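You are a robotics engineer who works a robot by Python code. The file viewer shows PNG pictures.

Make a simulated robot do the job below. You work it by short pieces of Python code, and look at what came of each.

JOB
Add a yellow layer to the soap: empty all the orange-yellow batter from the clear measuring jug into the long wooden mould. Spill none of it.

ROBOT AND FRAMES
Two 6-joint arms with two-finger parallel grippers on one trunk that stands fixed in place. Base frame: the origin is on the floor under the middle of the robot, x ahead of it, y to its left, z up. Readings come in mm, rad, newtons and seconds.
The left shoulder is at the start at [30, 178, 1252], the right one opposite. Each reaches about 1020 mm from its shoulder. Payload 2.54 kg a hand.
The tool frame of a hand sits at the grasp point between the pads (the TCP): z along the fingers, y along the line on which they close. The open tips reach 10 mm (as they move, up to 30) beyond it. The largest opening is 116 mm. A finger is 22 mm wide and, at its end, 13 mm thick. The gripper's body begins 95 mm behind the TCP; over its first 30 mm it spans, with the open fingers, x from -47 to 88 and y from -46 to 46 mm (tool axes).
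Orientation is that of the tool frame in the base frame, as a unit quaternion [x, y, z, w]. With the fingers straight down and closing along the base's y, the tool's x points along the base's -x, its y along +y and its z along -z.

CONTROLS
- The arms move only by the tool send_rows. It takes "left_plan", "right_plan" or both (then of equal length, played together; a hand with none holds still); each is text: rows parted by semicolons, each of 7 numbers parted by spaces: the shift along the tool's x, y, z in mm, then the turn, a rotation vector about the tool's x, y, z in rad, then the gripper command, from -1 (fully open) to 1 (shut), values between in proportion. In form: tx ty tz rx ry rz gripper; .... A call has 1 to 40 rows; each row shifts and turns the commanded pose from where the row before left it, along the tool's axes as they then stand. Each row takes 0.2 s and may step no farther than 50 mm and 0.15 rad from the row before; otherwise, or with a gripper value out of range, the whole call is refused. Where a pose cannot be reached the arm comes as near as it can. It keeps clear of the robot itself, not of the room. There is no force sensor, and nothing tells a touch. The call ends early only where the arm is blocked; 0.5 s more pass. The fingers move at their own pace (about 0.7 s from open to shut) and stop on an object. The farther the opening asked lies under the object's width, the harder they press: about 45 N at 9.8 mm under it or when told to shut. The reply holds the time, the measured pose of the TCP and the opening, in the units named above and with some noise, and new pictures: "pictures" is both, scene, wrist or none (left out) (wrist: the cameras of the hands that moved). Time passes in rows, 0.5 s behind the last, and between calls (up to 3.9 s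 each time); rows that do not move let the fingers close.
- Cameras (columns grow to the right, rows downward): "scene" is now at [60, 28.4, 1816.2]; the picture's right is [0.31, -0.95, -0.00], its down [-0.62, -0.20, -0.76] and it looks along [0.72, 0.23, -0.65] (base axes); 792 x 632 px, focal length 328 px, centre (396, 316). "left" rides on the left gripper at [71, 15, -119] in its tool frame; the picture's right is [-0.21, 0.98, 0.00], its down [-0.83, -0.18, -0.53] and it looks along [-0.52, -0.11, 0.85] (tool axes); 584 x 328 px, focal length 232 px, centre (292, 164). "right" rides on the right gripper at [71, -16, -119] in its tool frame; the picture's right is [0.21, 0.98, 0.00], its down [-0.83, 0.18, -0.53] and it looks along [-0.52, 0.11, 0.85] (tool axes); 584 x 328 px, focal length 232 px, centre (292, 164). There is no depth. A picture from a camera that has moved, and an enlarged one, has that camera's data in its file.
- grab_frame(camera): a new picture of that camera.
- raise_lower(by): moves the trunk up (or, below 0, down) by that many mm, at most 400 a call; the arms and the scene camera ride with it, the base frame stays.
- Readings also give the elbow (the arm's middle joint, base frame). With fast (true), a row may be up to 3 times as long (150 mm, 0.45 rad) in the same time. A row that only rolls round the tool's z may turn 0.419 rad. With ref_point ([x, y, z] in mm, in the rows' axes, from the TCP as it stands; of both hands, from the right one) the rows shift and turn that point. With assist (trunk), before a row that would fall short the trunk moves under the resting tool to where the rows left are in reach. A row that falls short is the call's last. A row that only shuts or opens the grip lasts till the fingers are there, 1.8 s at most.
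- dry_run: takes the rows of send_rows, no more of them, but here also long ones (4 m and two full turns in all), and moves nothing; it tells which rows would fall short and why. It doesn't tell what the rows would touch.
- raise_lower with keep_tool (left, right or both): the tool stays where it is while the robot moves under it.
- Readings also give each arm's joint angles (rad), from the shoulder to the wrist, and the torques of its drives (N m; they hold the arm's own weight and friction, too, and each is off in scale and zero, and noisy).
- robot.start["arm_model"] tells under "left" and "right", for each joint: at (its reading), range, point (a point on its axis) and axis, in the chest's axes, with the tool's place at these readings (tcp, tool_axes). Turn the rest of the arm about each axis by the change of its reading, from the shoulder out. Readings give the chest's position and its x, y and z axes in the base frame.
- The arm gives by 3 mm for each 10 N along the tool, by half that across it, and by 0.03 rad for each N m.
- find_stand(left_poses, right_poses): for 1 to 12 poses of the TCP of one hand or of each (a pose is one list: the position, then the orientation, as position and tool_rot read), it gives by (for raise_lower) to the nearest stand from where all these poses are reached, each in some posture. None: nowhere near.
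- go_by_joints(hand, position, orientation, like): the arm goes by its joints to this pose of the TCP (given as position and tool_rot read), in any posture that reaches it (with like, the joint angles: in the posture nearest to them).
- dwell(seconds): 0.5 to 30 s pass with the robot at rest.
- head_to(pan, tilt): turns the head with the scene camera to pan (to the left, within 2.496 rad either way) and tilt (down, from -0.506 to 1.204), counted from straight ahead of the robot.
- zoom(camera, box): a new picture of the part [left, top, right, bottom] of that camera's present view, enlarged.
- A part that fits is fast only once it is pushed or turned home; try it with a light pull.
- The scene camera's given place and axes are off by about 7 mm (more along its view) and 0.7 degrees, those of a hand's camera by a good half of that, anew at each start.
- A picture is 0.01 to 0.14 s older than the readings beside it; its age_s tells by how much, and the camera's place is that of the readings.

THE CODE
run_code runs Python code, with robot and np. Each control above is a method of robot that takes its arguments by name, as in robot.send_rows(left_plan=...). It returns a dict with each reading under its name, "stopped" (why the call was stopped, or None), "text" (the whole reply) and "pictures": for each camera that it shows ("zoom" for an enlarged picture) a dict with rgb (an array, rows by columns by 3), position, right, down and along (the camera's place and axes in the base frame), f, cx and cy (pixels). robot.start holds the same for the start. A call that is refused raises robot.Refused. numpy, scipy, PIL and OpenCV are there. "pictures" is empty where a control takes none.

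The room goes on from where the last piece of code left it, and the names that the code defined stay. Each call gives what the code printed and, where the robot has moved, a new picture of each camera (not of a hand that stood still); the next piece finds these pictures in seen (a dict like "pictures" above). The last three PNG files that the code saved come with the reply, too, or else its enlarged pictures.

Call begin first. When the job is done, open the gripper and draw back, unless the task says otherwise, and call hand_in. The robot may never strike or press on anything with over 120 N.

Request:
begin()

```text
The code runs in /workdir/runs/start0.
t: 0.0
left_position: [415.7, 378.5, 1188.8]
left_tool_rot: [0.001, 1.0, 0.0, -0.001]
left_grip_width: 116.1
left_joint angles: [0.482, 0.148, 0.0, 2.105, 0.0, 1.569, -0.48]
left_joint torques: [-0.09, -13.68, -0.89, -11.53, 0.04, 0.01, 0.04]
left_elbow: [76.5, 203.4, 1600.9]
right_position: [371.2, -327.0, 1189.3]
right_tool_rot: [0.001, 1.0, 0.0, -0.001]
right_grip_width: 115.8
right_joint angles: [0.415, -0.023, 0.0, 2.119, 0.0, 1.569, -0.415]
right_joint torques: [-0.78, -10.82, -0.02, -10.67, -0.05, -0.01, 0.05]
right_elbow: [21.0, -176.9, 1604.1]
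trunk travel left (down, up): [-300.0, 240.0]
chest position: [2.6, 0.4, 1251.0]
chest axes: [[1.0, 0.0004, -0.0019], [-0.0004, 1.0, -0.0002], [0.0019, 0.0002, 1.0]]
head pan, tilt: [0.312, 0.703]
at 0 s; pictures: scene, right, left
```

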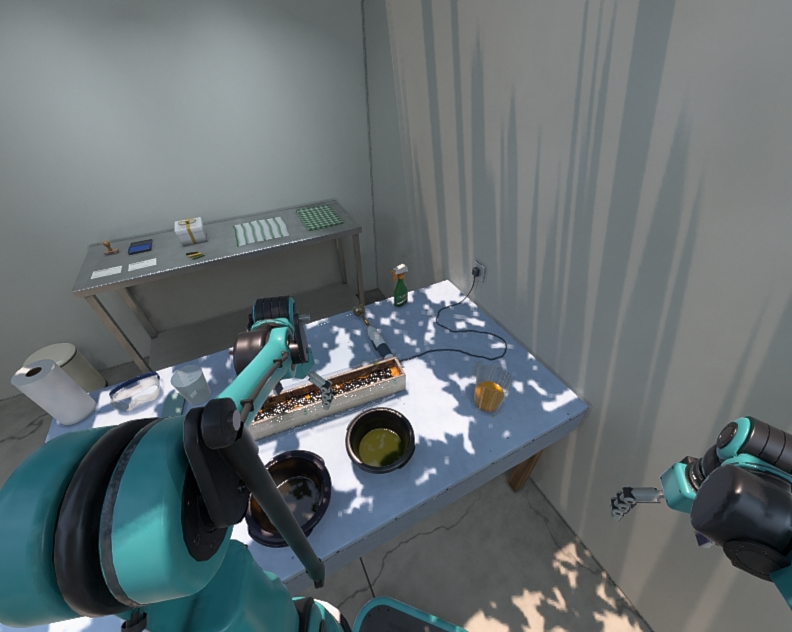

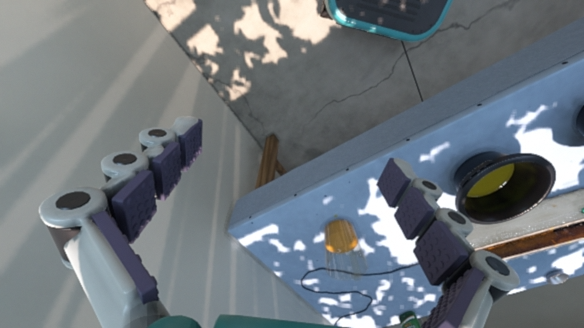

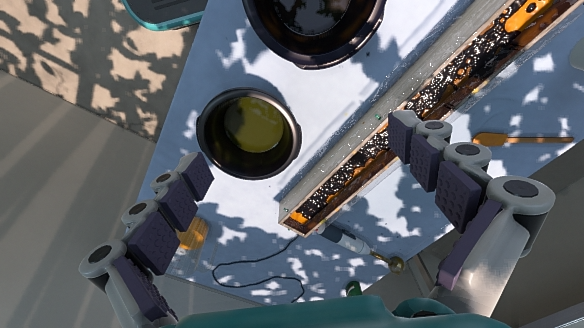

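```python
import numpy as np, json
from PIL import Image
s=robot.start
print(s.keys())
print(s['arm_model'])
for k,p in s['pictures'].items():
    print(k,{a:b for a,b in p.items() if a!='rgb'})
z1=robot.zoom(camera='scene',box=[440,340,540,430])
z2=robot.zoom(camera='scene',box=[230,320,440,490])
print(z1['text'])
```

```text
dict_keys(['stopped', 'text', 't', 'left_position', 'left_tool_rot', 'left_grip_width', 'left_joint angles', 'left_joint torques', 'left_elbow', 'right_position', 'right_tool_rot', 'right_grip_width', 'right_joint angles', 'right_joint torques', 'right_elbow', 'trunk travel left (down, up)', 'chest position', 'chest axes', 'head pan, tilt', 'pictures', 'arm_model'])
{'left': {'at': [0.48119, 0.14818, 0.0, 2.10504, 0.00035, 1.56992, -0.48084], 'range': [[-2.25147, 2.25147], [-0.90757, 1.46608], [0.0, 0.0], [0.48869, 2.9147], [-2.86234, 2.86234], [-2.00713, 2.00713], [-3.00197, 3.00197]], 'point': [[27.9, 177.9, -162.3], [27.6, 177.9, 1.4], [41.3, 185.1, 106.4], [73.2, 202.0, 351.2], [322.5, 332.0, 185.5], [411.2, 378.3, 185.7], [411.4, 378.3, 120.7]], 'axis': [[-0.0019, -0.0002, 1.0], [0.0, 0.0, 0.0], [0.0, 0.0, 0.0], [0.0, 0.0, 0.0], [-0.8865, -0.4628, -0.0018], [-0.4628, 0.8865, -0.0011], [-0.0029, -0.0003, 1.0]], 'slides': [False, False, False, False, False, False, False], 'tcp': [411.9, 378.4, -59.3], 'tool_axes': [[-1.0, -0.0004, -0.0029], [-0.0004, 1.0, 0.0003], [0.0029, 0.0003, -1.0]]}, 'right': {'at': [0.41486, -0.02304, 0.0, 2.11866, 0.00035, 1.56992, -0.41486], 'range': [[-2.25147, 2.25147], [-0.90757, 1.46608], [0.0, 0.0], [0.48869, 2.9147], [-2.86234, 2.86234], [-2.00713, 2.00713], [-3.00197, 3.00197]], 'point': [[27.9, -178.3, -162.4], [27.6, -178.4, 1.3], [25.2, -177.4, 107.4], [19.5, -175.2, 354.8], [274.8, -287.5, 185.3], [366.3, -327.8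, 185.4], [366.5, -327.8, 120.4]], 'axis': [[0.0019, 0.0002, -1.0], [0.0, 0.0, 0.0], [0.0, 0.0, 0.0], [0.0, 0.0, 0.0], [0.9151, -0.4031, 0.0017], [0.4031, 0.9151, 0.0013], [0.0029, 0.0001, -1.0]], 'slides': [False, False, False, False, False, False, False], 'tcp': [367.0, -327.7, -59.6], 'tool_axes': [[-1.0, 0.0, -0.0029], [0.0, 1.0, 0.0001], [0.0029, 0.0001, -1.0]]}}
scene {'position': array([  60. ,   28.4, 1816.2]), 'right': array([ 3.082e-01, -9.513e-01, -4.000e-04]), 'down': array([-0.6174, -0.1996, -0.7609]), 'along': array([ 0.7238,  0.2347, -0.6488]), 'f': 327.8, 'cx': 396.0, 'cy': 316.0, 'age_s': 0.125}
right {'position': array([ 302. , -342.9, 1307.9]), 'right': array([-2.162e-01,  9.763e-01, -6.000e-04]), 'down': array([0.8267, 0.1833, 0.5318]), 'along': array([ 0.5194,  0.1145, -0.8468]), 'f': 232.3, 'cx': 292.0, 'cy': 164.0, 'age_s': 0.112}
left {'position': array([ 345.1,  394.2, 1307.4]), 'right': array([2.145e-01, 9.768e-01, 6.000e-04]), 'down': array([ 0.8264, -0.1818,  0.5329]), 'along': array([ 0.5206, -0.1138, -0.8461]), 'f': 232.3, 'cx': 292.0, 'cy': 164.0, 'age_s': 0.108}
7.02 times; it has an f, cx and cy of its own
at 0 s; pictures: 002_zoom.png, 003_zoom.png
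```

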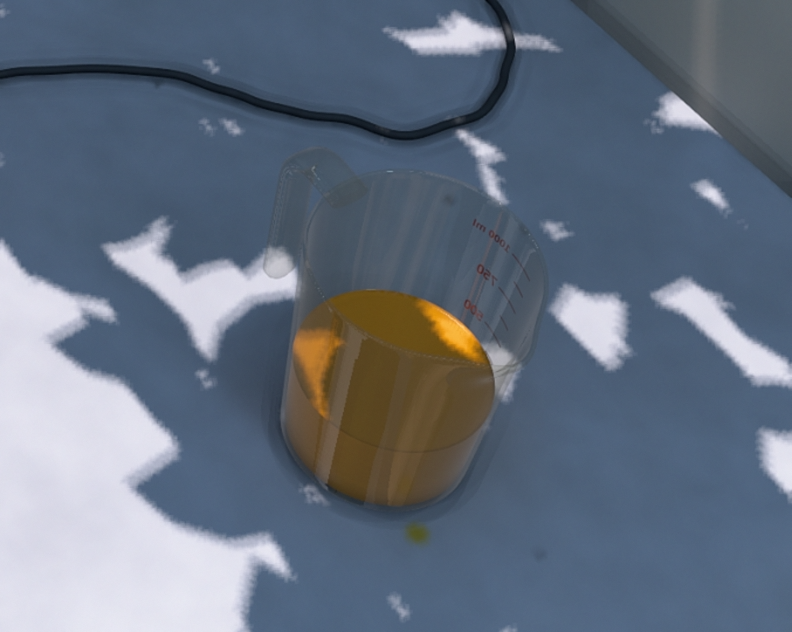

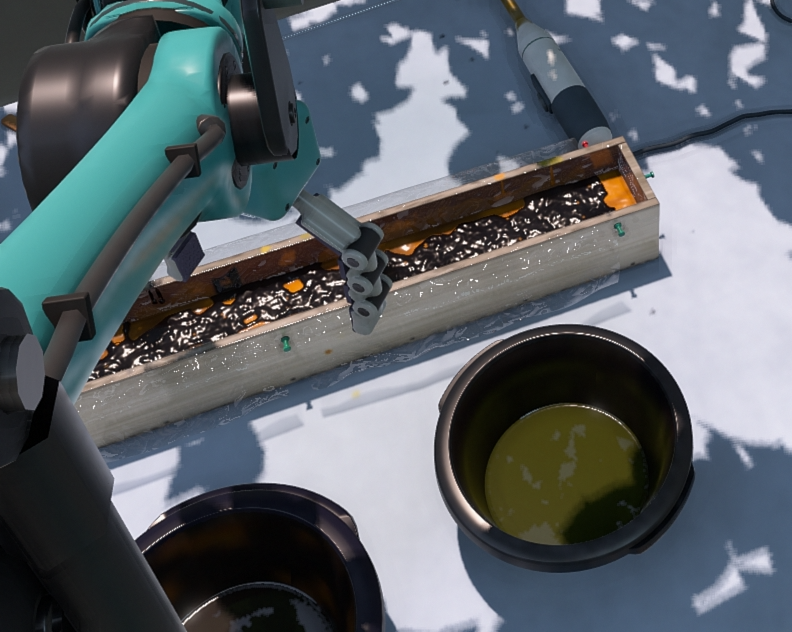

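```python
from scipy.spatial.transform import Rotation as Rot
import cv2
np.set_printoptions(precision=3,suppress=True,linewidth=150)
def ray(p,u,v):
    d=np.array(p['along'])+np.array(p['right'])*(u-p['cx'])/p['f']+np.array(p['down'])*(v-p['cy'])/p['f']
    return np.array(p['position'],float),d/np.linalg.norm(d)
def onz(p,u,v,z):
    o,d=ray(p,u,v); return o+d*(z-o[2])/d[2]
def tri(*obs):
    A=np.zeros((3,3));b=np.zeros(3);rs=[]
    for p,u,v in obs:
        o,d=ray(p,u,v);M=np.eye(3)-np.outer(d,d);A+=M;b+=M@o;rs.append((o,M))
    x=np.linalg.solve(A,b)
    return x,[round(float(np.linalg.norm(M@(x-o))),1) for o,M in rs]
def proj(p,X):
    d=np.array(X,float)-np.array(p['position']);z=d@np.array(p['along'])
    return np.stack([p['cx']+p['f']*(d@np.array(p['right']))/z,p['cy']+p['f']*(d@np.array(p['down']))/z],-1)
ZJ=z1['pictures']['zoom'];ZM=z2['pictures']['zoom']
S0=s['pictures']['scene'];L0=s['pictures']['left'];R0=s['pictures']['right']
ZR=robot.zoom(camera='right',box=[290,200,410,300])['pictures']['zoom']
ZL=robot.zoom(camera='left',box=[150,150,350,290])['pictures']['zoom']
ZL2=robot.zoom(camera='left',box=[384,0,584,140])['pictures']['zoom']
for p in (ZR,ZL,ZL2):print(p['rgb'].shape,p['f'],p['cx'],p['cy'])
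```

```text
(328, 584, 3) 761.9 101.8 -118.1
(328, 584, 3) 544.2 390.4 32.8
(328, 584, 3) 544.2 -100.1 384.2
at 0 s; pictures: 004_zoom.png, 005_zoom.png, 006_zoom.png
```

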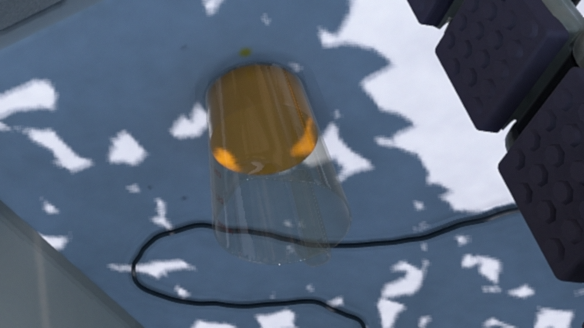

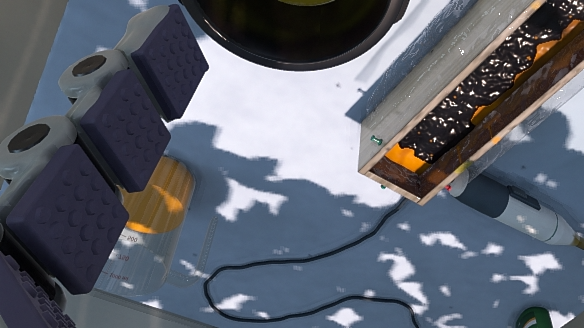

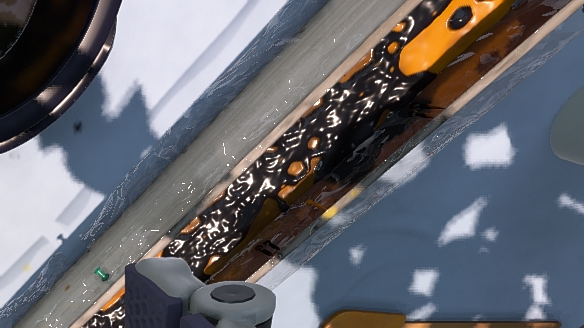

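```python
print('drop',tri((ZJ,416,533),(ZR,245,51)))
print('mould NR top',tri((ZM,659,200),(ZL,359,172)))
print('mould FR top',tri((ZM,624,138),(ZL,421,205)))
print('mould NR bot',tri((ZM,659,257),(ZL,362,121)))
print('pin',tri((ZM,620,229),(ZL,376,140)))
print('pin2',tri((ZM,286,344),(ZL2,101,273)))
print('table corner',tri((S0,589,405),(R0,228,232)))
print('liquid centre',tri((ZJ,394,370),(ZR,263,140)))
```

```text
drop (array([792.373, -96.075, 776.836]), [6.0, 6.0])
mould NR top (array([850.547, 244.784, 816.077]), [5.4, 5.4])
mould FR top (array([931.925, 309.344, 809.521]), [2.3, 2.3])
mould NR bot (array([851.634, 243.779, 717.914]), [5.8, 5.8])
pin (array([812.16 , 275.421, 803.473]), [4.8, 4.8])
pin2 (array([589.034, 547.057, 787.442]), [8.9, 8.9])
table corner (array([ 949.848, -426.884,  772.599]), [9.1, 9.1])
liquid centre (array([847.868, -69.3  , 831.872]), [5.5, 5.5])
at 0 s; pictures: none, as the robot has not moved
```

```python
for n,(u,v) in dict(nearR=(589,405),farR=(448,280),nearEdge=(300,573),faredge=(150,370),bowl1=(380,440),bowl2=(288,498),cup=(195,400),spray=(401,303),blender=(382,350)).items():
    print(n,onz(S0,u,v,760))
print('floor wall',onz(S0,640,600,0),onz(S0,540,490,0))
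ST={'last':s}
def upd(r):
    if 'left_position' in r: ST['last']=r
    return r
def pose(h):
    r=ST['last'];return np.array(r[h+'_position'],float),Rot.from_quat(r[h+'_tool_rot'])
GR={'left':-1.0,'right':-1.0}
def rows_from(poses,p0,R0_,grips):
    out=[]
    for (p,R),g in zip(poses,grips):
        t=R0_.inv().apply(p-p0);rv=(R0_.inv()*R).as_rotvec()
        out.append(' '.join('%.3f'%x for x in t)+' '+' '.join('%.5f'%x for x in rv)+' %.3f'%g)
        p0,R0_=p,R
    return out
def interp(p0,Ra,p1,Rb,step=30,astep=0.1,smooth=True):
    rv=(Ra.inv()*Rb).as_rotvec()
    k=1.55 if smooth else 1
    n=int(max(1,np.ceil(k*np.linalg.norm(p1-p0)/step),np.ceil(k*np.linalg.norm(rv)/astep)))
    ts=np.arange(1,n+1)/n
    if smooth: ts=ts*ts*(3-2*ts)
    return [(p0+(p1-p0)*t,Ra*Rot.from_rotvec(rv*t)) for t in ts]
def show(r,h):
    print(h,'t',r['t'],'pos',r[h+'_position'],'q',r[h+'_tool_rot'],'w',r[h+'_grip_width'],'J',r[h+'_joint angles'],'stop',r['stopped'])
def play(h,poses,pictures='none',g=None,start=None,**kw):
    if g is not None: GR[h]=g
    p0,Ra=start if start is not None else pose(h)
    rows=rows_from(poses,p0,Ra,[GR[h]]*len(poses))
    for i in range(0,len(rows),40):
        lastc=i+40>=len(rows)
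        a={h+'_plan':';'.join(rows[i:i+40])}
        if lastc and pictures!='none': a['pictures']=pictures
        r=upd(robot.send_rows(**a,**kw))
        if r['stopped']: print(r['text']);break
    show(r,h);return r
def move(h,p=None,R=None,step=45,astep=0.14,pictures='none',g=None,smooth=True,**kw):
    p0,Ra=pose(h)
    p=p0 if p is None else np.array(p,float);R=Ra if R is None else R
    return play(h,interp(p0,Ra,p,R,step,astep,smooth),pictures,g,**kw)
def dry(h,poses,start=None):
    p0,Ra=start if start is not None else pose(h)
    rows=rows_from(poses,p0,Ra,[GR[h]]*len(poses))
    r=robot.dry_run(**{h+'_plan':';'.join(rows)});return r['text']
def Rzx(z,x):
    z=np.array(z,float);z/=np.linalg.norm(z);x=np.array(x,float);x=x-z*(x@z);x/=np.linalg.norm(x)
    return Rot.from_matrix(np.stack([x,np.cross(z,x),z],1))
RD=Rzx([0,0,-1],[-1,0,0])
print(dry('right',[(np.array([660,-130,1120.]),RD)]))
print(dry('left',[(np.array([500,500,1188.]),RD)]))
```

```text
nearR [ 970.546 -440.177  760.   ]
farR [1630.375  225.913  760.   ]
nearEdge [186.795 331.043 760.   ]
faredge [ 593.394 1278.252  760.   ]
bowl1 [595.881 260.283 760.   ]
bowl2 [335.571 459.606 760.   ]
cup [531.552 988.602 760.   ]
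spray [1345.589  417.849  760.   ]
blender [998.482 397.968 760.   ]
floor wall [ 640.686 -868.833    0.   ] [ 976.78  -470.381    0.   ]
every row is in reach
every row is in reach
at 0 s; pictures: scene
```

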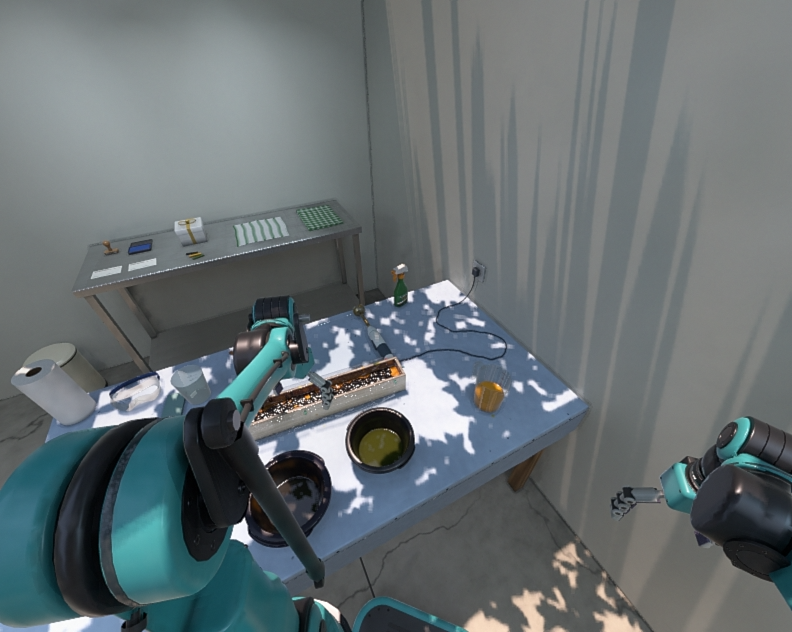

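```python
r=move('right',[700,-100,1100],RD,pictures='both')
RA=r['pictures']['right']
c=proj(RA,[840,-75,840]);print(c)
ZA=robot.zoom(camera='right',box=[int(c[0]-100),int(c[1]-56),int(c[0]+100),int(c[1]+56)])['pictures']['zoom']
```

```text
right t 4.4 pos [699.8, -99.8, 1101.8] q [0.001, 1.0, -0.001, -0.001] w 115.8 J [-0.115, 0.873, 0.0, 1.979, 0.0, 1.569, 0.115] stop None
[289.676 152.321]
at 4 s; pictures: scene, right, 011_zoom.png
```

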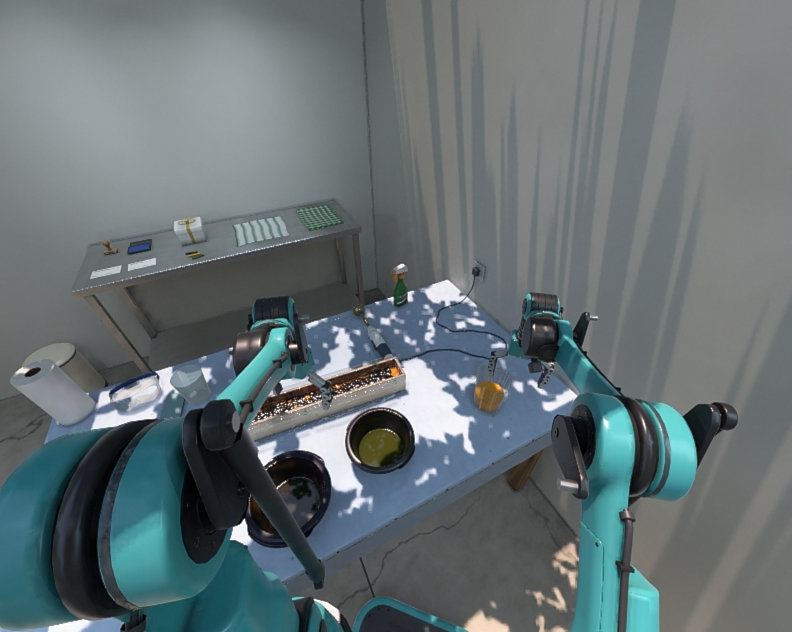

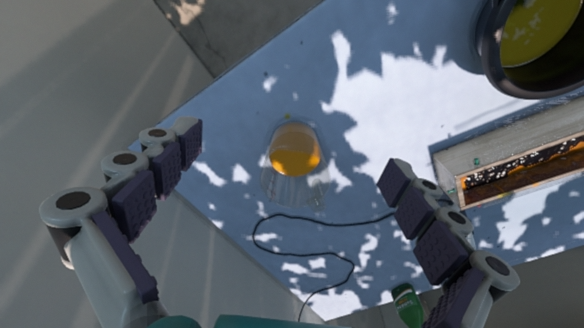

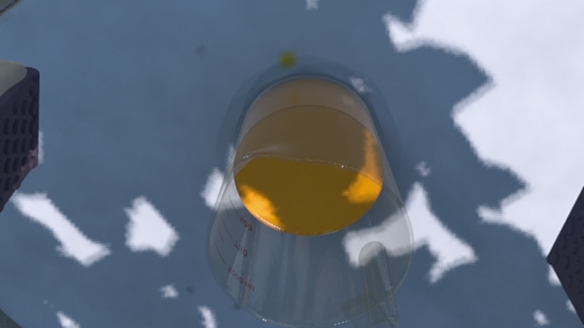

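```python
ZA2=robot.zoom(camera='right',box=[195,105,395,217])['pictures']['zoom']
print('drop',tri((ZJ,416,533),(ZR,245,51),(ZA,288,60)),tri((ZR,245,51),(ZA,288,60)))
def look(h,target,cam,xhint):
    # tool pose so that the camera at cam looks at target ; picture-down approx along xhint
    sg=1 if h=='left' else -1
    al=np.array([-0.52,-0.11*sg,0.85]);dn=np.array([-0.83,-0.18*sg,-0.53]);
    A=Rzx(al,dn);B=Rzx(np.array(target,float)-np.array(cam,float),xhint)
    R=B*A.inv()
    return np.array(cam,float)-R.apply([71,15*sg,-119]),R
def zat(cam,p,X,hw):
    c=proj(p,X);W,H=(792,632) if cam=='scene' else (584,328)
    hh=hw*H/W
    x0=int(np.clip(c[0]-hw,0,W-2*hw));y0=int(np.clip(c[1]-hh,0,H-2*hh))
    return robot.zoom(camera=cam,box=[x0,y0,int(x0+2*hw),int(y0+2*hh)])['pictures']['zoom']
p,R=look('right',[860,-60,850],[830,-90,1200],[1,0,0]);print(p,R.as_matrix())
print(dry('right',[(p,R)]))
r=move('right',p,R,pictures='both');RB=r['pictures']['right']
ZB=zat('right',RB,[865,-55,880],125)
```

```text
drop (array([795.675, -93.412, 773.391]), [7.0, 6.0, 4.1]) (array([801.624, -88.032, 758.493]), [0.6, 0.6])
[ 840.302  -78.141 1061.507] [[-0.87   0.188 -0.456]
 [ 0.172  0.982  0.078]
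 [ 0.463 -0.01  -0.886]]
right hand would fall short: row 1 (row 1: joint 2 at its end (1 is at the shoulder); short by 88.0 mm and 0.314 rad; no clear posture reaches the last pose from here; with assist the robot looks for a place from which the rows are in reach)
right t 5.9 pos [758.3, -90.6, 1084.2] q [0.037, 0.995, 0.005, -0.097] w 115.8 J [-0.106, 1.443, 0.0, 1.475, 0.04, 1.759, 0.183] stop None
at 6 s; pictures: scene, right, 013_zoom.png, 016_zoom.png
```

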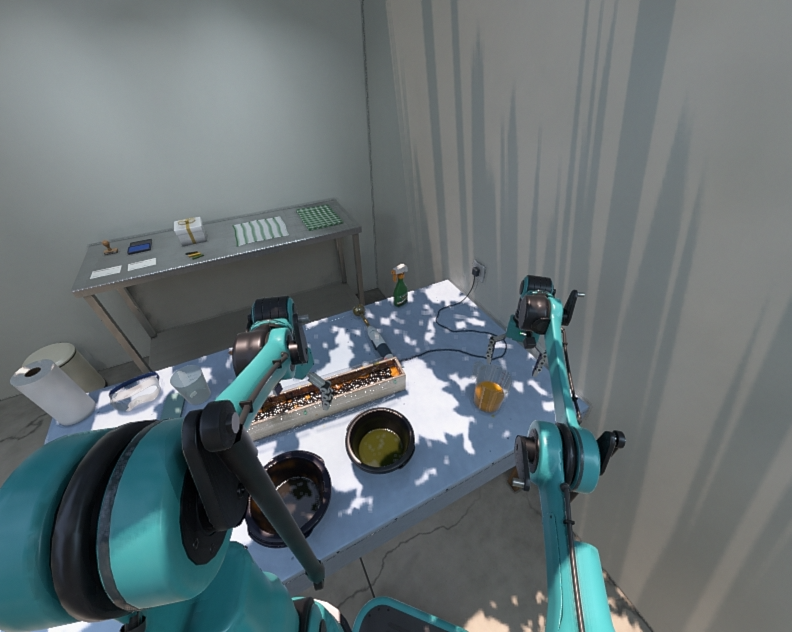

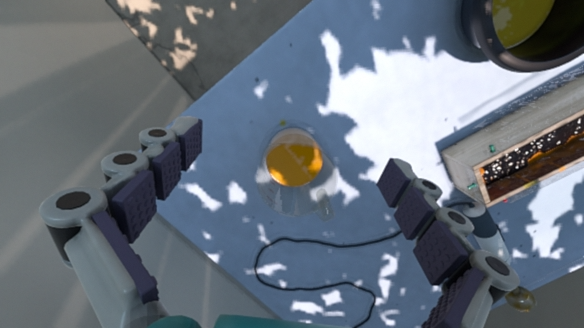

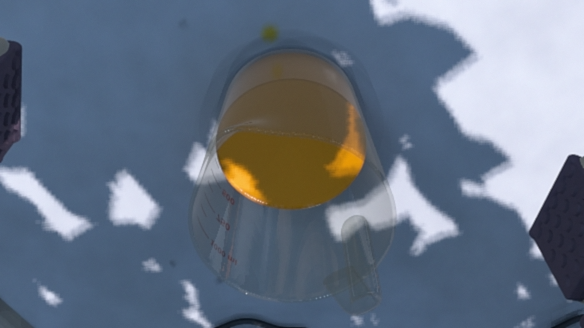

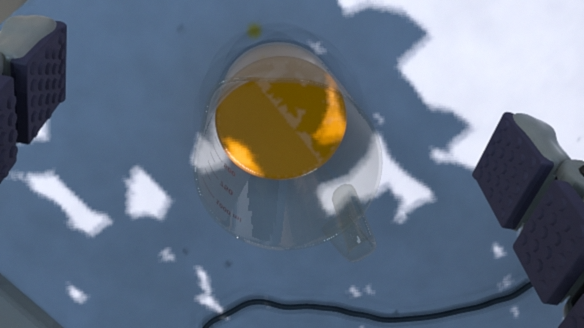

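```python
ZB2=robot.zoom(camera='right',box=[205,118,395,225])['pictures']['zoom']
def sv(p,name,scale=2,lo=None,hi=None,marks=None,crop=None):
    a=p['rgb'].astype(np.float32)
    if lo is not None: a=np.clip((a-lo)/(hi-lo),0,1)*255
    a=cv2.resize(a.astype(np.uint8),None,fx=scale,fy=scale,interpolation=cv2.INTER_CUBIC)
    if marks:
        for X,col in marks:
            for u,v in np.atleast_2d(proj(p,X)):
                cv2.circle(a,(int(round(u*scale)),int(round(v*scale))),1,col,-1)
    if crop is not None: a=a[crop[1]*scale:crop[3]*scale,crop[0]*scale:crop[2]*scale]
    Image.fromarray(a).save(name)
sv(ZB2,'a.png',2,30,150)
sv(ZA2,'b.png',2,30,150)
def safe_move(h,p=None,R=None,**kw):
    p0,Ra=pose(h)
    p=p0 if p is None else np.array(p,float);R=Ra if R is None else R
    t=dry(h,interp(p0,Ra,p,R,60,0.2,False))
    if 'every row is in reach' not in t: print('NOT MOVED',t);return None
    return move(h,p,R,**kw)
r=safe_move('right',[420,-330,1190],RD)
```

```text
right t 9.9 pos [418.1, -329.8, 1188.9] q [0.002, 1.0, 0.004, -0.002] w 115.8 J [0.377, 0.099, 0.0, 2.11, 0.005, 1.574, -0.372] stop None
at 10 s; pictures: scene, right, a.png, b.png
```

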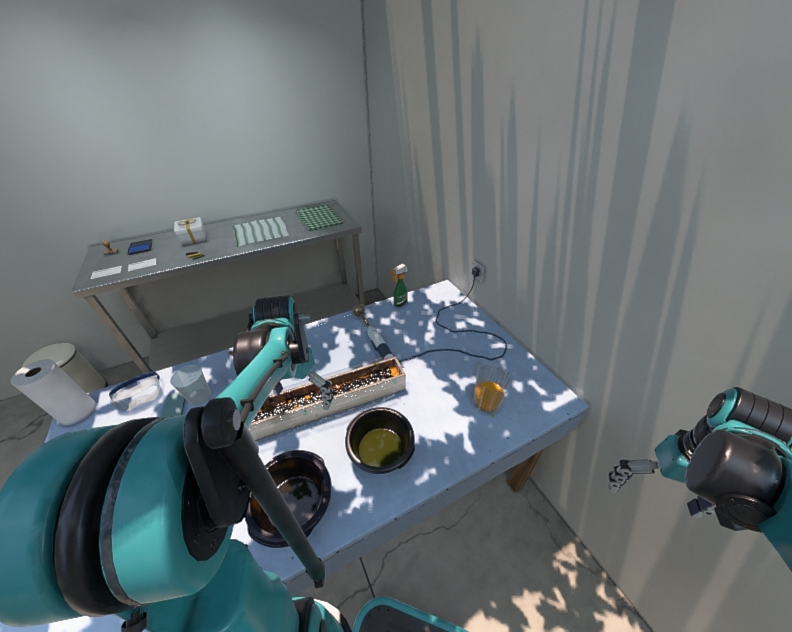

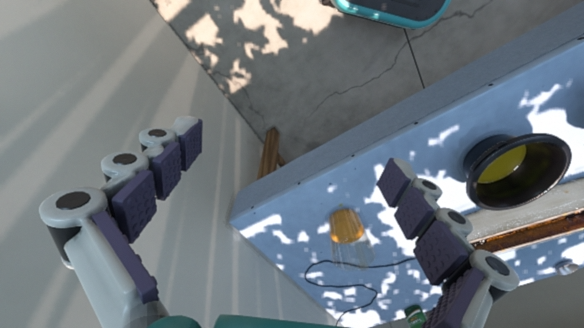

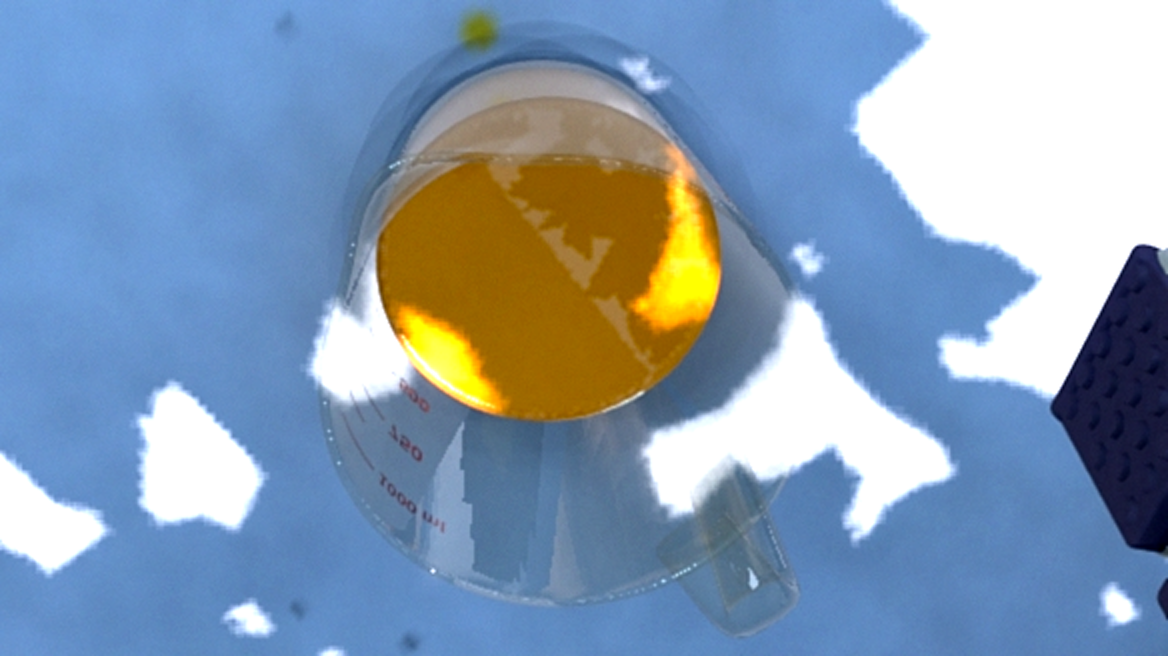

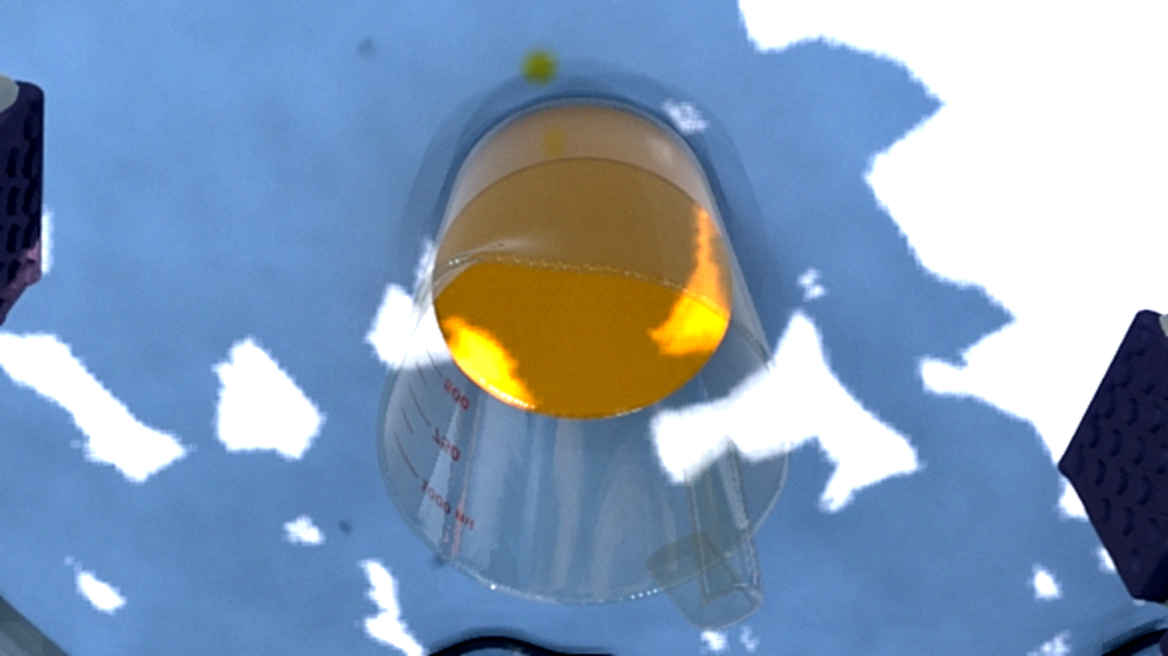

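```python
def Rdown(yaw): return Rot.from_euler('z',yaw,degrees=True)*RD
r=safe_move('left',[600,420,1189],Rdown(45),pictures='wrist');LA=r['pictures']['left']
sv(LA,'a.png',2)
r=safe_move('left',[400,660,1189],Rdown(45),pictures='wrist');LB=r['pictures']['left']
sv(LB,'b.png',2)
```

```text
left t 12.9 pos [598.9, 421.9, 1191.0] q [-0.384, 0.923, 0.001, 0.001] w 116.1 J [0.405, 0.616, 0.0, 1.89, -0.002, 1.567, 0.384] stop None
left t 16.1 pos [401.5, 659.4, 1189.1] q [-0.384, 0.923, -0.002, 0.001] w 116.1 J [0.918, 0.59, 0.0, 1.913, 0.007, 1.569, -0.131] stop None
at 16 s; pictures: scene, left, a.png, b.png
```

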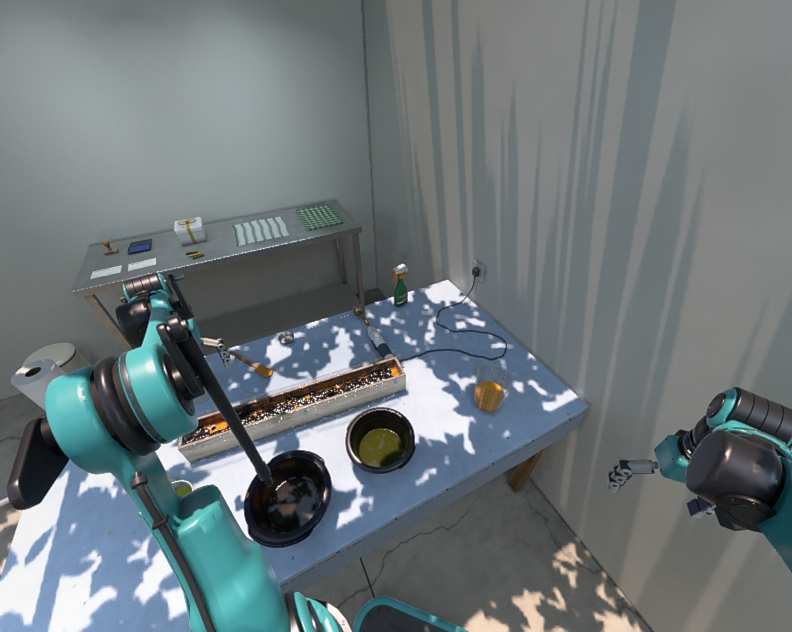

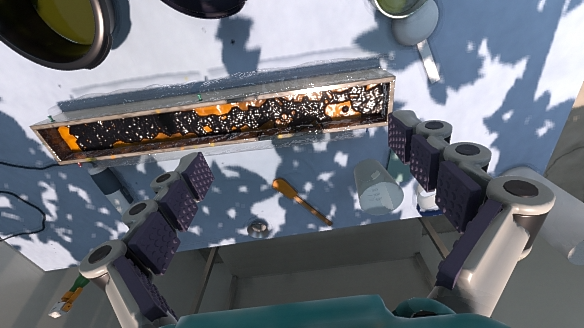

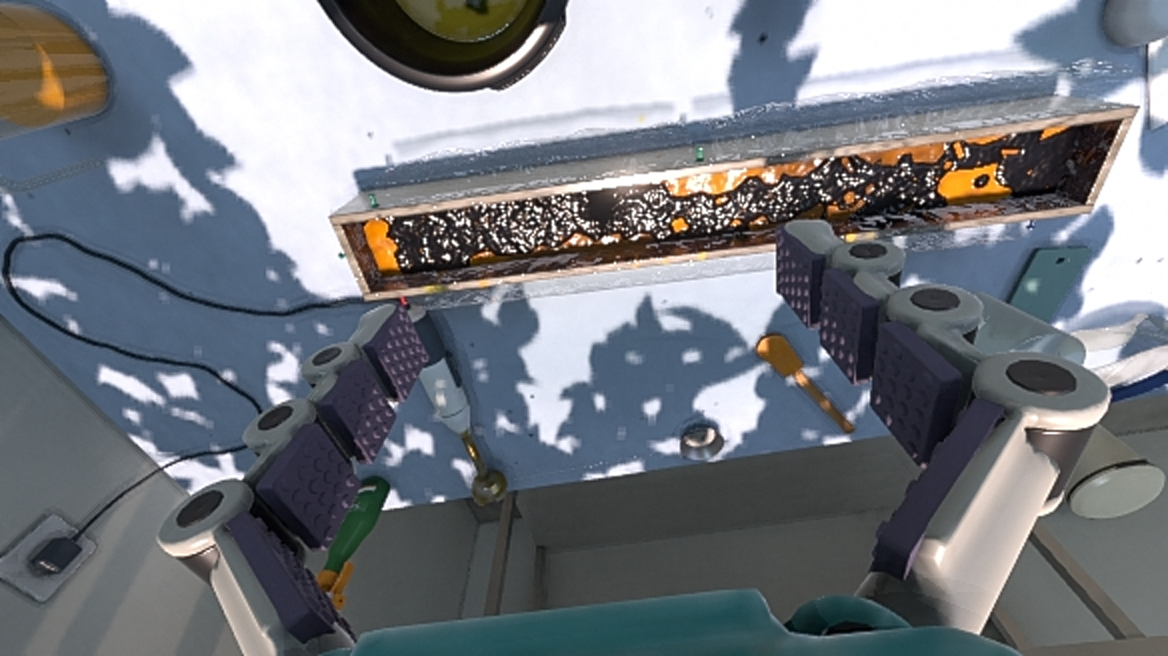

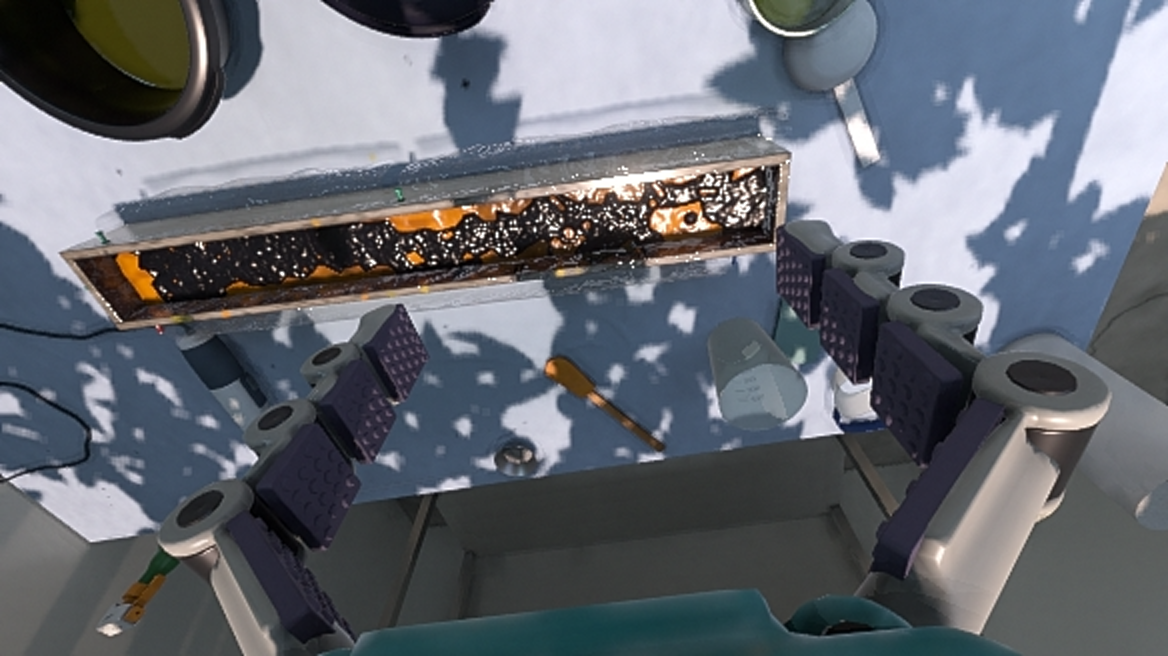

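```python
def T2(a,b): return tri((LA,a[0]/2,a[1]/2),(LB,b[0]/2,b[1]/2))
pts=dict(NR=((329,216),(61,253)),FR=((365,300),(119,329)),NL=((1139,106),(791,152)),FL=((1091,212),(784,251)),
 spot=((763,38),(465,83)),blackdot=((982,181),(690,218)),orange=((679,225),(415,259)),pin=((699,153),(399,195)),NRbot=((355,170),(115,204)),spatula=((765,340),(552,362)))
P={}
for k,(a,b) in pts.items():
    x,e=T2(a,b);P[k]=x;print(k,x,e)
print(np.linalg.norm(P['NR']-P['NL']),np.linalg.norm(P['NR']-P['FR']),np.linalg.norm(P['NL']-P['FL']))
Z=robot.zoom(camera='left',box=[20,90,220,202])['pictures']['zoom'];LBz1=Z
Z=robot.zoom(camera='left',box=[220,50,420,162])['pictures']['zoom'];LBz2=Z
```

```text
NR [814.952 247.256 840.067] [1.6, 1.6]
FR [889.5   311.018 842.378] [0.8, 0.8]
NL [314.394 830.22  851.517] [0.6, 0.6]
FL [388.435 897.52  849.722] [1.6, 1.6]
spot [443.687 535.514 761.522] [0.9, 0.9]
blackdot [420.803 806.095 813.432] [0.7, 0.7]
orange [632.258 570.578 808.056] [1.3, 1.3]
pin [559.932 532.03  831.269] [1.6, 1.6]
NRbot [794.983 230.924 752.   ] [1.1, 1.1]
spatula [706.134 796.071 762.448] [0.3, 0.3]
768.4641325457902 98.12446603707417 100.07381117476997
at 16 s; pictures: 027_zoom.png, 028_zoom.png
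```

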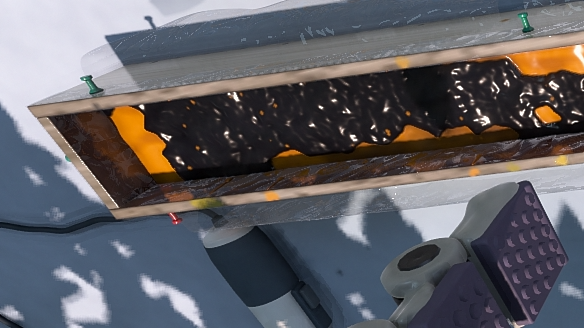

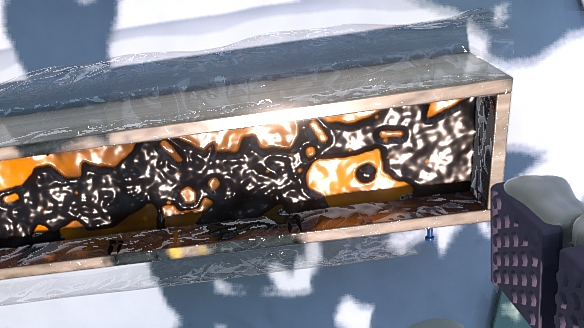

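```python
from scipy.optimize import least_squares
def ik(h,p,R,chest=None,prev=None):
    ch=np.array(ST['last']['chest position'] if chest is None else chest,float)
    sg=1 if h=='left' else -1
    sh=ch+np.array([27.6,178*sg,1.4])
    w=np.array(p)-R.apply([0,0,245.5])-sh
    az=np.arctan2(w[1],w[0]);r=np.hypot(w[0],w[1])-100;hh=w[2]
    L1,L2=353.5,326.4;D=np.hypot(r,hh)
    if D>L1+L2: return None
    a=np.arctan2(r,hh)
    q2=a-np.arccos((L1**2+D*D-L2**2)/(2*L1*D));q4=a+np.arccos((L2**2+D*D-L1**2)/(2*L2*D))
    M=(Rot.from_euler('z',-az)*R*RD.inv()).as_matrix()
    e=Rot.from_matrix(M).as_euler('XYZ')
    sols=[]
    for (x,y,z) in (e,(e[0]+np.pi,np.pi-e[1],e[2]+np.pi)):
        wr=lambda t:(t+np.pi)%(2*np.pi)-np.pi
        sols.append(np.array([az*sg,q2,0,q4,wr(-x*sg),wr(y+np.pi/2),wr(z*sg)]))
    if prev is None: return sols
    for q in sols:
        for i in (4,6): q[i]+=2*np.pi*np.round((prev[i]-q[i])/(2*np.pi))
    return min(sols,key=lambda q:np.abs(q-prev).sum())
print(ik('left',*pose('left')),ST['last']['left_joint angles'])
print(ik('right',*pose('right')),ST['last']['right_joint angles'])
# fit circles
def fitcirc(obs,x0):
    def res(x):
        out=[]
        for p,pts,sc in obs:
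            for u,v in pts:
                X=onz(p,u/sc,v/sc,x[2]);out.append(np.hypot(X[0]-x[0],X[1]-x[1])-x[3])
        return out
    f=least_squares(res,x0);return f.x,np.abs(f.fun).max()
liqB=[(378,262),(721,265),(548,421),(550,97),(430,384),(655,384),(440,138),(665,138)]
liqA=[(434,295),(731,310),(582,418),(585,157),(480,385),(690,381),(480,195),(690,200)]
print('liq',fitcirc([(ZB2,liqB,2),(ZA2,liqA,2)],[850,-70,820,50]))
rimB=[(322,390),(345,490),(433,571),(550,604),(670,580),(780,490),(780,272),(720,198),(640,168)]
rimA=[(381,440),(410,525),(493,587),(590,602),(660,591),(770,505),(770,358),(700,295),(620,272)]
print('rim',fitcirc([(ZB2,rimB,2),(ZA2,rimA,2)],[850,-70,900,60]))
print('drop',tri((ZR,245,51),(ZA,288,60),(ZB2,479/2,30/2)))
print('spout',tri((ZB2,392/2,163/2),(ZA2,440/2,270/2)),tri((ZB2,392/2,163/2),(ZJ,513,367)))
print('handle top outer',tri((ZB2,770/2,620/2),(ZA2,742/2,617/2)),tri((ZB2,770/2,620/2),(ZJ,300,152)))
print('handle bottom',tri((ZB2,718/2,470/2),(ZA2,712/2,445/2)),tri((ZB2,718/2,480/2),(ZJ,278,264)))
```

```text
[array([ 0.915,  0.601,  0.   ,  1.913,  0.004,  1.571, -0.126]), array([ 0.915,  0.601,  0.   ,  1.913, -3.137, -1.571,  3.015])] [0.918, 0.59, 0.0, 1.913, 0.007, 1.569, -0.131]
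[array([ 0.375,  0.109,  0.   ,  2.113,  0.004,  1.577, -0.371]), array([ 0.375,  0.109,  0.   ,  2.113, -3.137, -1.577,  2.771])] [0.377, 0.099, 0.0, 2.11, 0.005, 1.574, -0.374]
liq (array([855.023, -61.392, 821.952,  50.832]), np.float64(0.8496236914660642))
rim (array([854.288, -61.733, 909.951,  58.353]), np.float64(1.0803097978226006))
drop (array([800.756, -88.342, 759.561]), [0.5, 0.8, 0.4])
spout (array([ 800.156, -110.269,  919.408]), [1.7, 1.7]) (array([ 796.352, -111.443,  928.501]), [3.1, 3.1])
handle top outer (array([923.302,   6.087, 891.086]), [1.0, 1.0]) (array([906.436,  -3.384, 918.88 ]), [1.3, 1.3])
handle bottom (array([946.425,  15.858, 763.083]), [0.7, 0.7]) (array([913.172,  -2.777, 827.569]), [3.7, 3.7])
at 16 s; pictures: none, as the robot has not moved
```

```python
def Rap(yaw,pitch):
    y,p=np.radians([yaw,pitch]);z=[np.cos(p)*np.cos(y),np.cos(p)*np.sin(y),-np.sin(p)]
    return Rzx(z,[np.sin(p)*np.cos(y),np.sin(p)*np.sin(y),np.cos(p)])
def jpath(h,poses,chest=None,prev=None,every=1,pr=True):
    q=np.array(ST['last'][h+'_joint angles']) if prev is None else prev;Q=[]
    for i,(p,R) in enumerate(poses):
        q2=ik(h,p,R,chest,q)
        if q2 is None: print(i,'unreachable');continue
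        q=q2;Q.append(q)
        if pr and (i%every==0 or i==len(poses)-1): print(i,np.round(p),q)
    return np.array(Q)
JC=np.array([855,-61.5,757.])
p0,Ra=pose('left')
w1=(np.array([520,250,1189.]),Rap(-45,90))
w2=(np.array([680,110,1100.]),Rap(-45,30))
path=interp(p0,Ra,*w1,60,0.25,False)+interp(*w1,*w2,60,0.25,False)
jpath('left',path);print(dry('left',path))
for yaw in(-30,-45):
  for pit in (0,15,30):
    print(yaw,pit,ik('left',JC+[0,0,50],Rap(yaw,pit),chest=[2.6,0.4,1031]))
```

```text
0 [ 416.  608. 1189.] [0.84  0.52  0.    1.963 0.004 1.57  0.144]
1 [ 431.  557. 1189.] [0.758 0.452 0.    2.001 0.003 1.57  0.423]
2 [ 446.  506. 1189.] [0.668 0.395 0.    2.029 0.003 1.569 0.709]
3 [ 461.  455. 1189.] [0.571 0.35  0.    2.049 0.002 1.569 1.002]
4 [ 476.  404. 1189.] [0.468 0.318 0.    2.062 0.001 1.569 1.301]
5 [ 490.  352. 1189.] [0.361 0.301 0.    2.068 0.001 1.57  1.604]
6 [ 505.  301. 1189.] [0.252 0.298 0.    2.07  0.    1.57  1.908]
7 [ 520.  250. 1189.] [0.144 0.309 0.    2.065 0.    1.571 2.212]
8 [ 552.  222. 1171.] [0.162 0.336 0.    2.137 0.171 1.449 2.184]
9 [ 584.  194. 1153.] [0.176 0.39  0.    2.238 0.35  1.336 2.139]
10 [ 616.  166. 1136.] [0.182 0.478 0.    2.363 0.539 1.231 2.079]
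11 [ 648.  138. 1118.] [0.178 0.605 0.    2.499 0.74  1.133 2.006]
12 [ 680.  110. 1100.] [0.162 0.768 0.    2.628 0.953 1.04  1.916]
every row is in reach
-30 0 [array([-0.189,  1.426,  0.   ,  2.581,  1.571,  0.335,  1.571]), array([-0.189,  1.426,  0.   ,  2.581, -1.571, -0.335, -1.571])]
-30 15 [array([-0.193,  1.279,  0.   ,  2.51 ,  0.88 ,  0.418,  2.218]), array([-0.193,  1.279,  0.   ,  2.51 , -2.261, -0.418, -0.924])]
-30 30 [array([-0.206,  1.187,  0.   ,  2.374,  0.496,  0.605,  2.559]), array([-0.206,  1.187,  0.   ,  2.374, -2.645, -0.605, -0.582])]
-45 0 [array([-0.101,  1.484,  0.   ,  2.473,  1.571,  0.684,  1.571]), array([-0.101,  1.484,  0.   ,  2.473, -1.571, -0.684, -1.571])]
-45 15 [array([-0.109,  1.337,  0.   ,  2.414,  1.166,  0.717,  1.883]), array([-0.109,  1.337,  0.   ,  2.414, -1.975, -0.717, -1.259])]
-45 30 [array([-0.132,  1.246,  0.   ,  2.291,  0.811,  0.813,  2.149]), array([-0.132,  1.246,  0.   ,  2.291, -2.33 , -0.813, -0.992])]
at 16 s; pictures: scene
```

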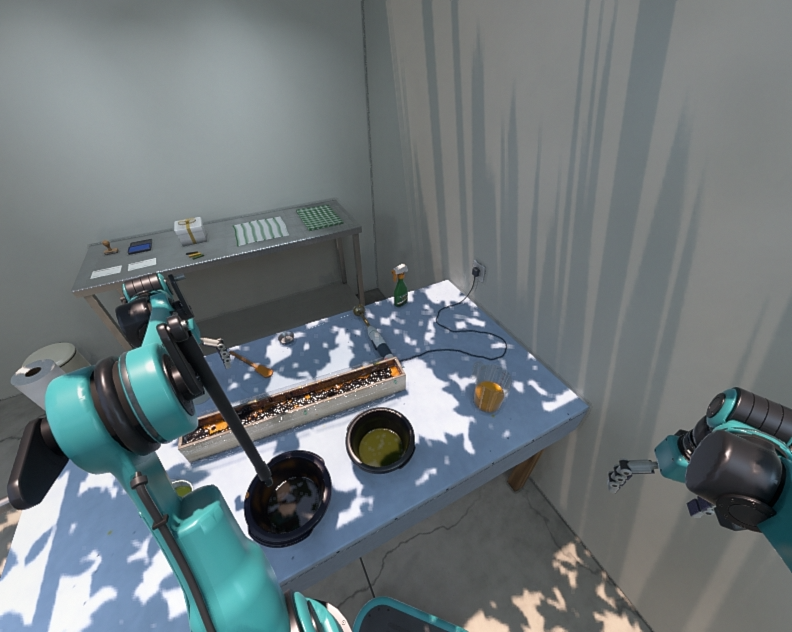

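```python
r=safe_move('left',*w1,pictures='wrist');LC=r['pictures']['left']
r=safe_move('left',*w2,pictures='both');LD=r['pictures']['left'];S1=r['pictures']['scene']
ZD=zat('left',LD,JC+[0,0,80],80)
```

```text
left t 20.8 pos [518.1, 250.1, 1188.1] q [0.923, -0.384, -0.002, -0.001] w 116.1 J [0.145, 0.297, 0.0, 2.068, -0.002, 1.571, 2.208] stop None
left t 23.6 pos [677.9, 109.3, 1100.6] q [0.8, -0.331, 0.462, 0.191] w 116.1 J [0.162, 0.754, 0.0, 2.628, 0.953, 1.038, 1.915] stop None
at 24 s; pictures: scene, left, 035_zoom.png
```

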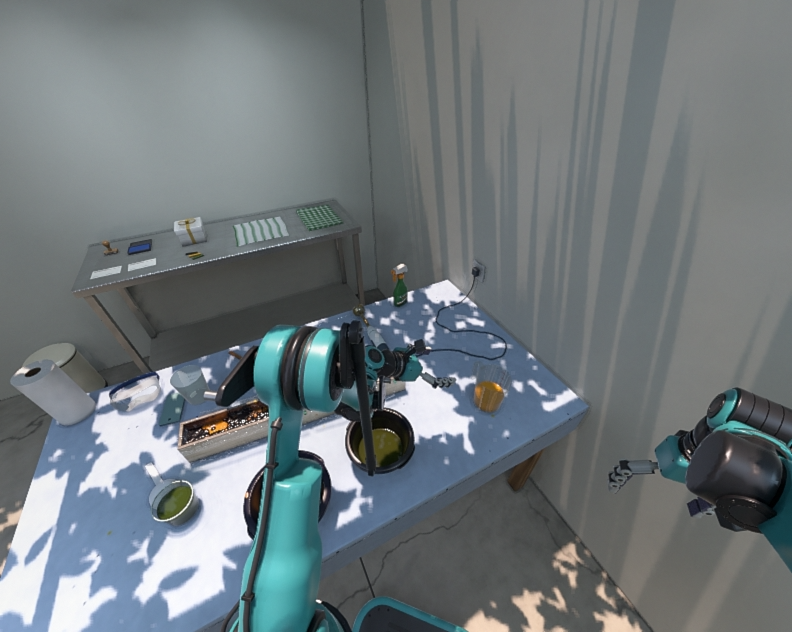

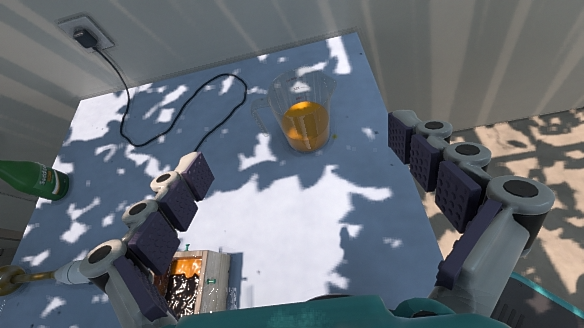

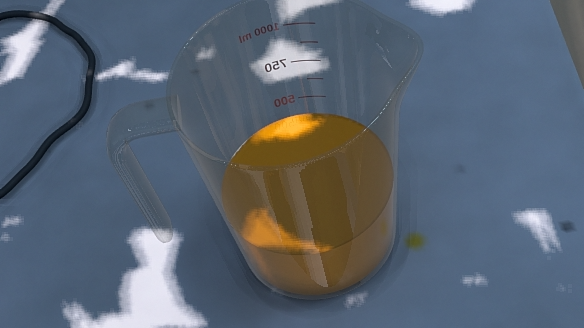

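```python
r=upd(robot.raise_lower(by=-220,keep_tool='left'));print(r['text'])
r=safe_move('left',[735,45,960],Rap(-45,10),pictures='both')
if r:
    LE=r['pictures']['left'];S2=r['pictures']['scene']
    ZE=zat('left',LE,JC+[10,10,85],140)
    sv(ZE,'a.png',2,20,170)
```

```text
t: 27.4
left_position: [679.3, 109.4, 1101.1]
left_tool_rot: [0.801, -0.33, 0.462, 0.191]
left_grip_width: 116.1
left_joint angles: [0.162, 0.312, 0.0, 2.021, 0.951, 1.038, 1.916]
left_joint torques: [0.02, -18.18, -0.86, -12.69, 1.52, -0.55, 0.0]
left_elbow: [138.3, 200.4, 1370.8]
right_position: [416.8, -328.4, 970.2]
right_tool_rot: [0.002, 1.0, 0.004, -0.001]
right_grip_width: 115.8
right_joint angles: [0.377, 0.096, 0.0, 2.105, 0.005, 1.574, -0.372]
right_joint torques: [-0.89, -13.37, 0.1, -10.43, -0.07, -0.03, 0.04]
right_elbow: [60.6, -190.6, 1384.7]
trunk travel left (down, up): [-80.0, 460.0]
chest position: [2.8, -0.8, 1030.6]
chest axes: [[1.0, 0.0, -0.0024], [0.0, 1.0, 0.0002], [0.0024, -0.0002, 1.0]]
head pan, tilt: [0.312, 0.703]
left t 30.0 pos [734.4, 42.4, 959.8] q [0.706, -0.294, 0.594, 0.247] w 116.1 J [0.068, 0.799, 0.0, 2.566, 1.346, 0.869, 1.714] stop None
at 30 s; pictures: scene, right, left, a.png
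```

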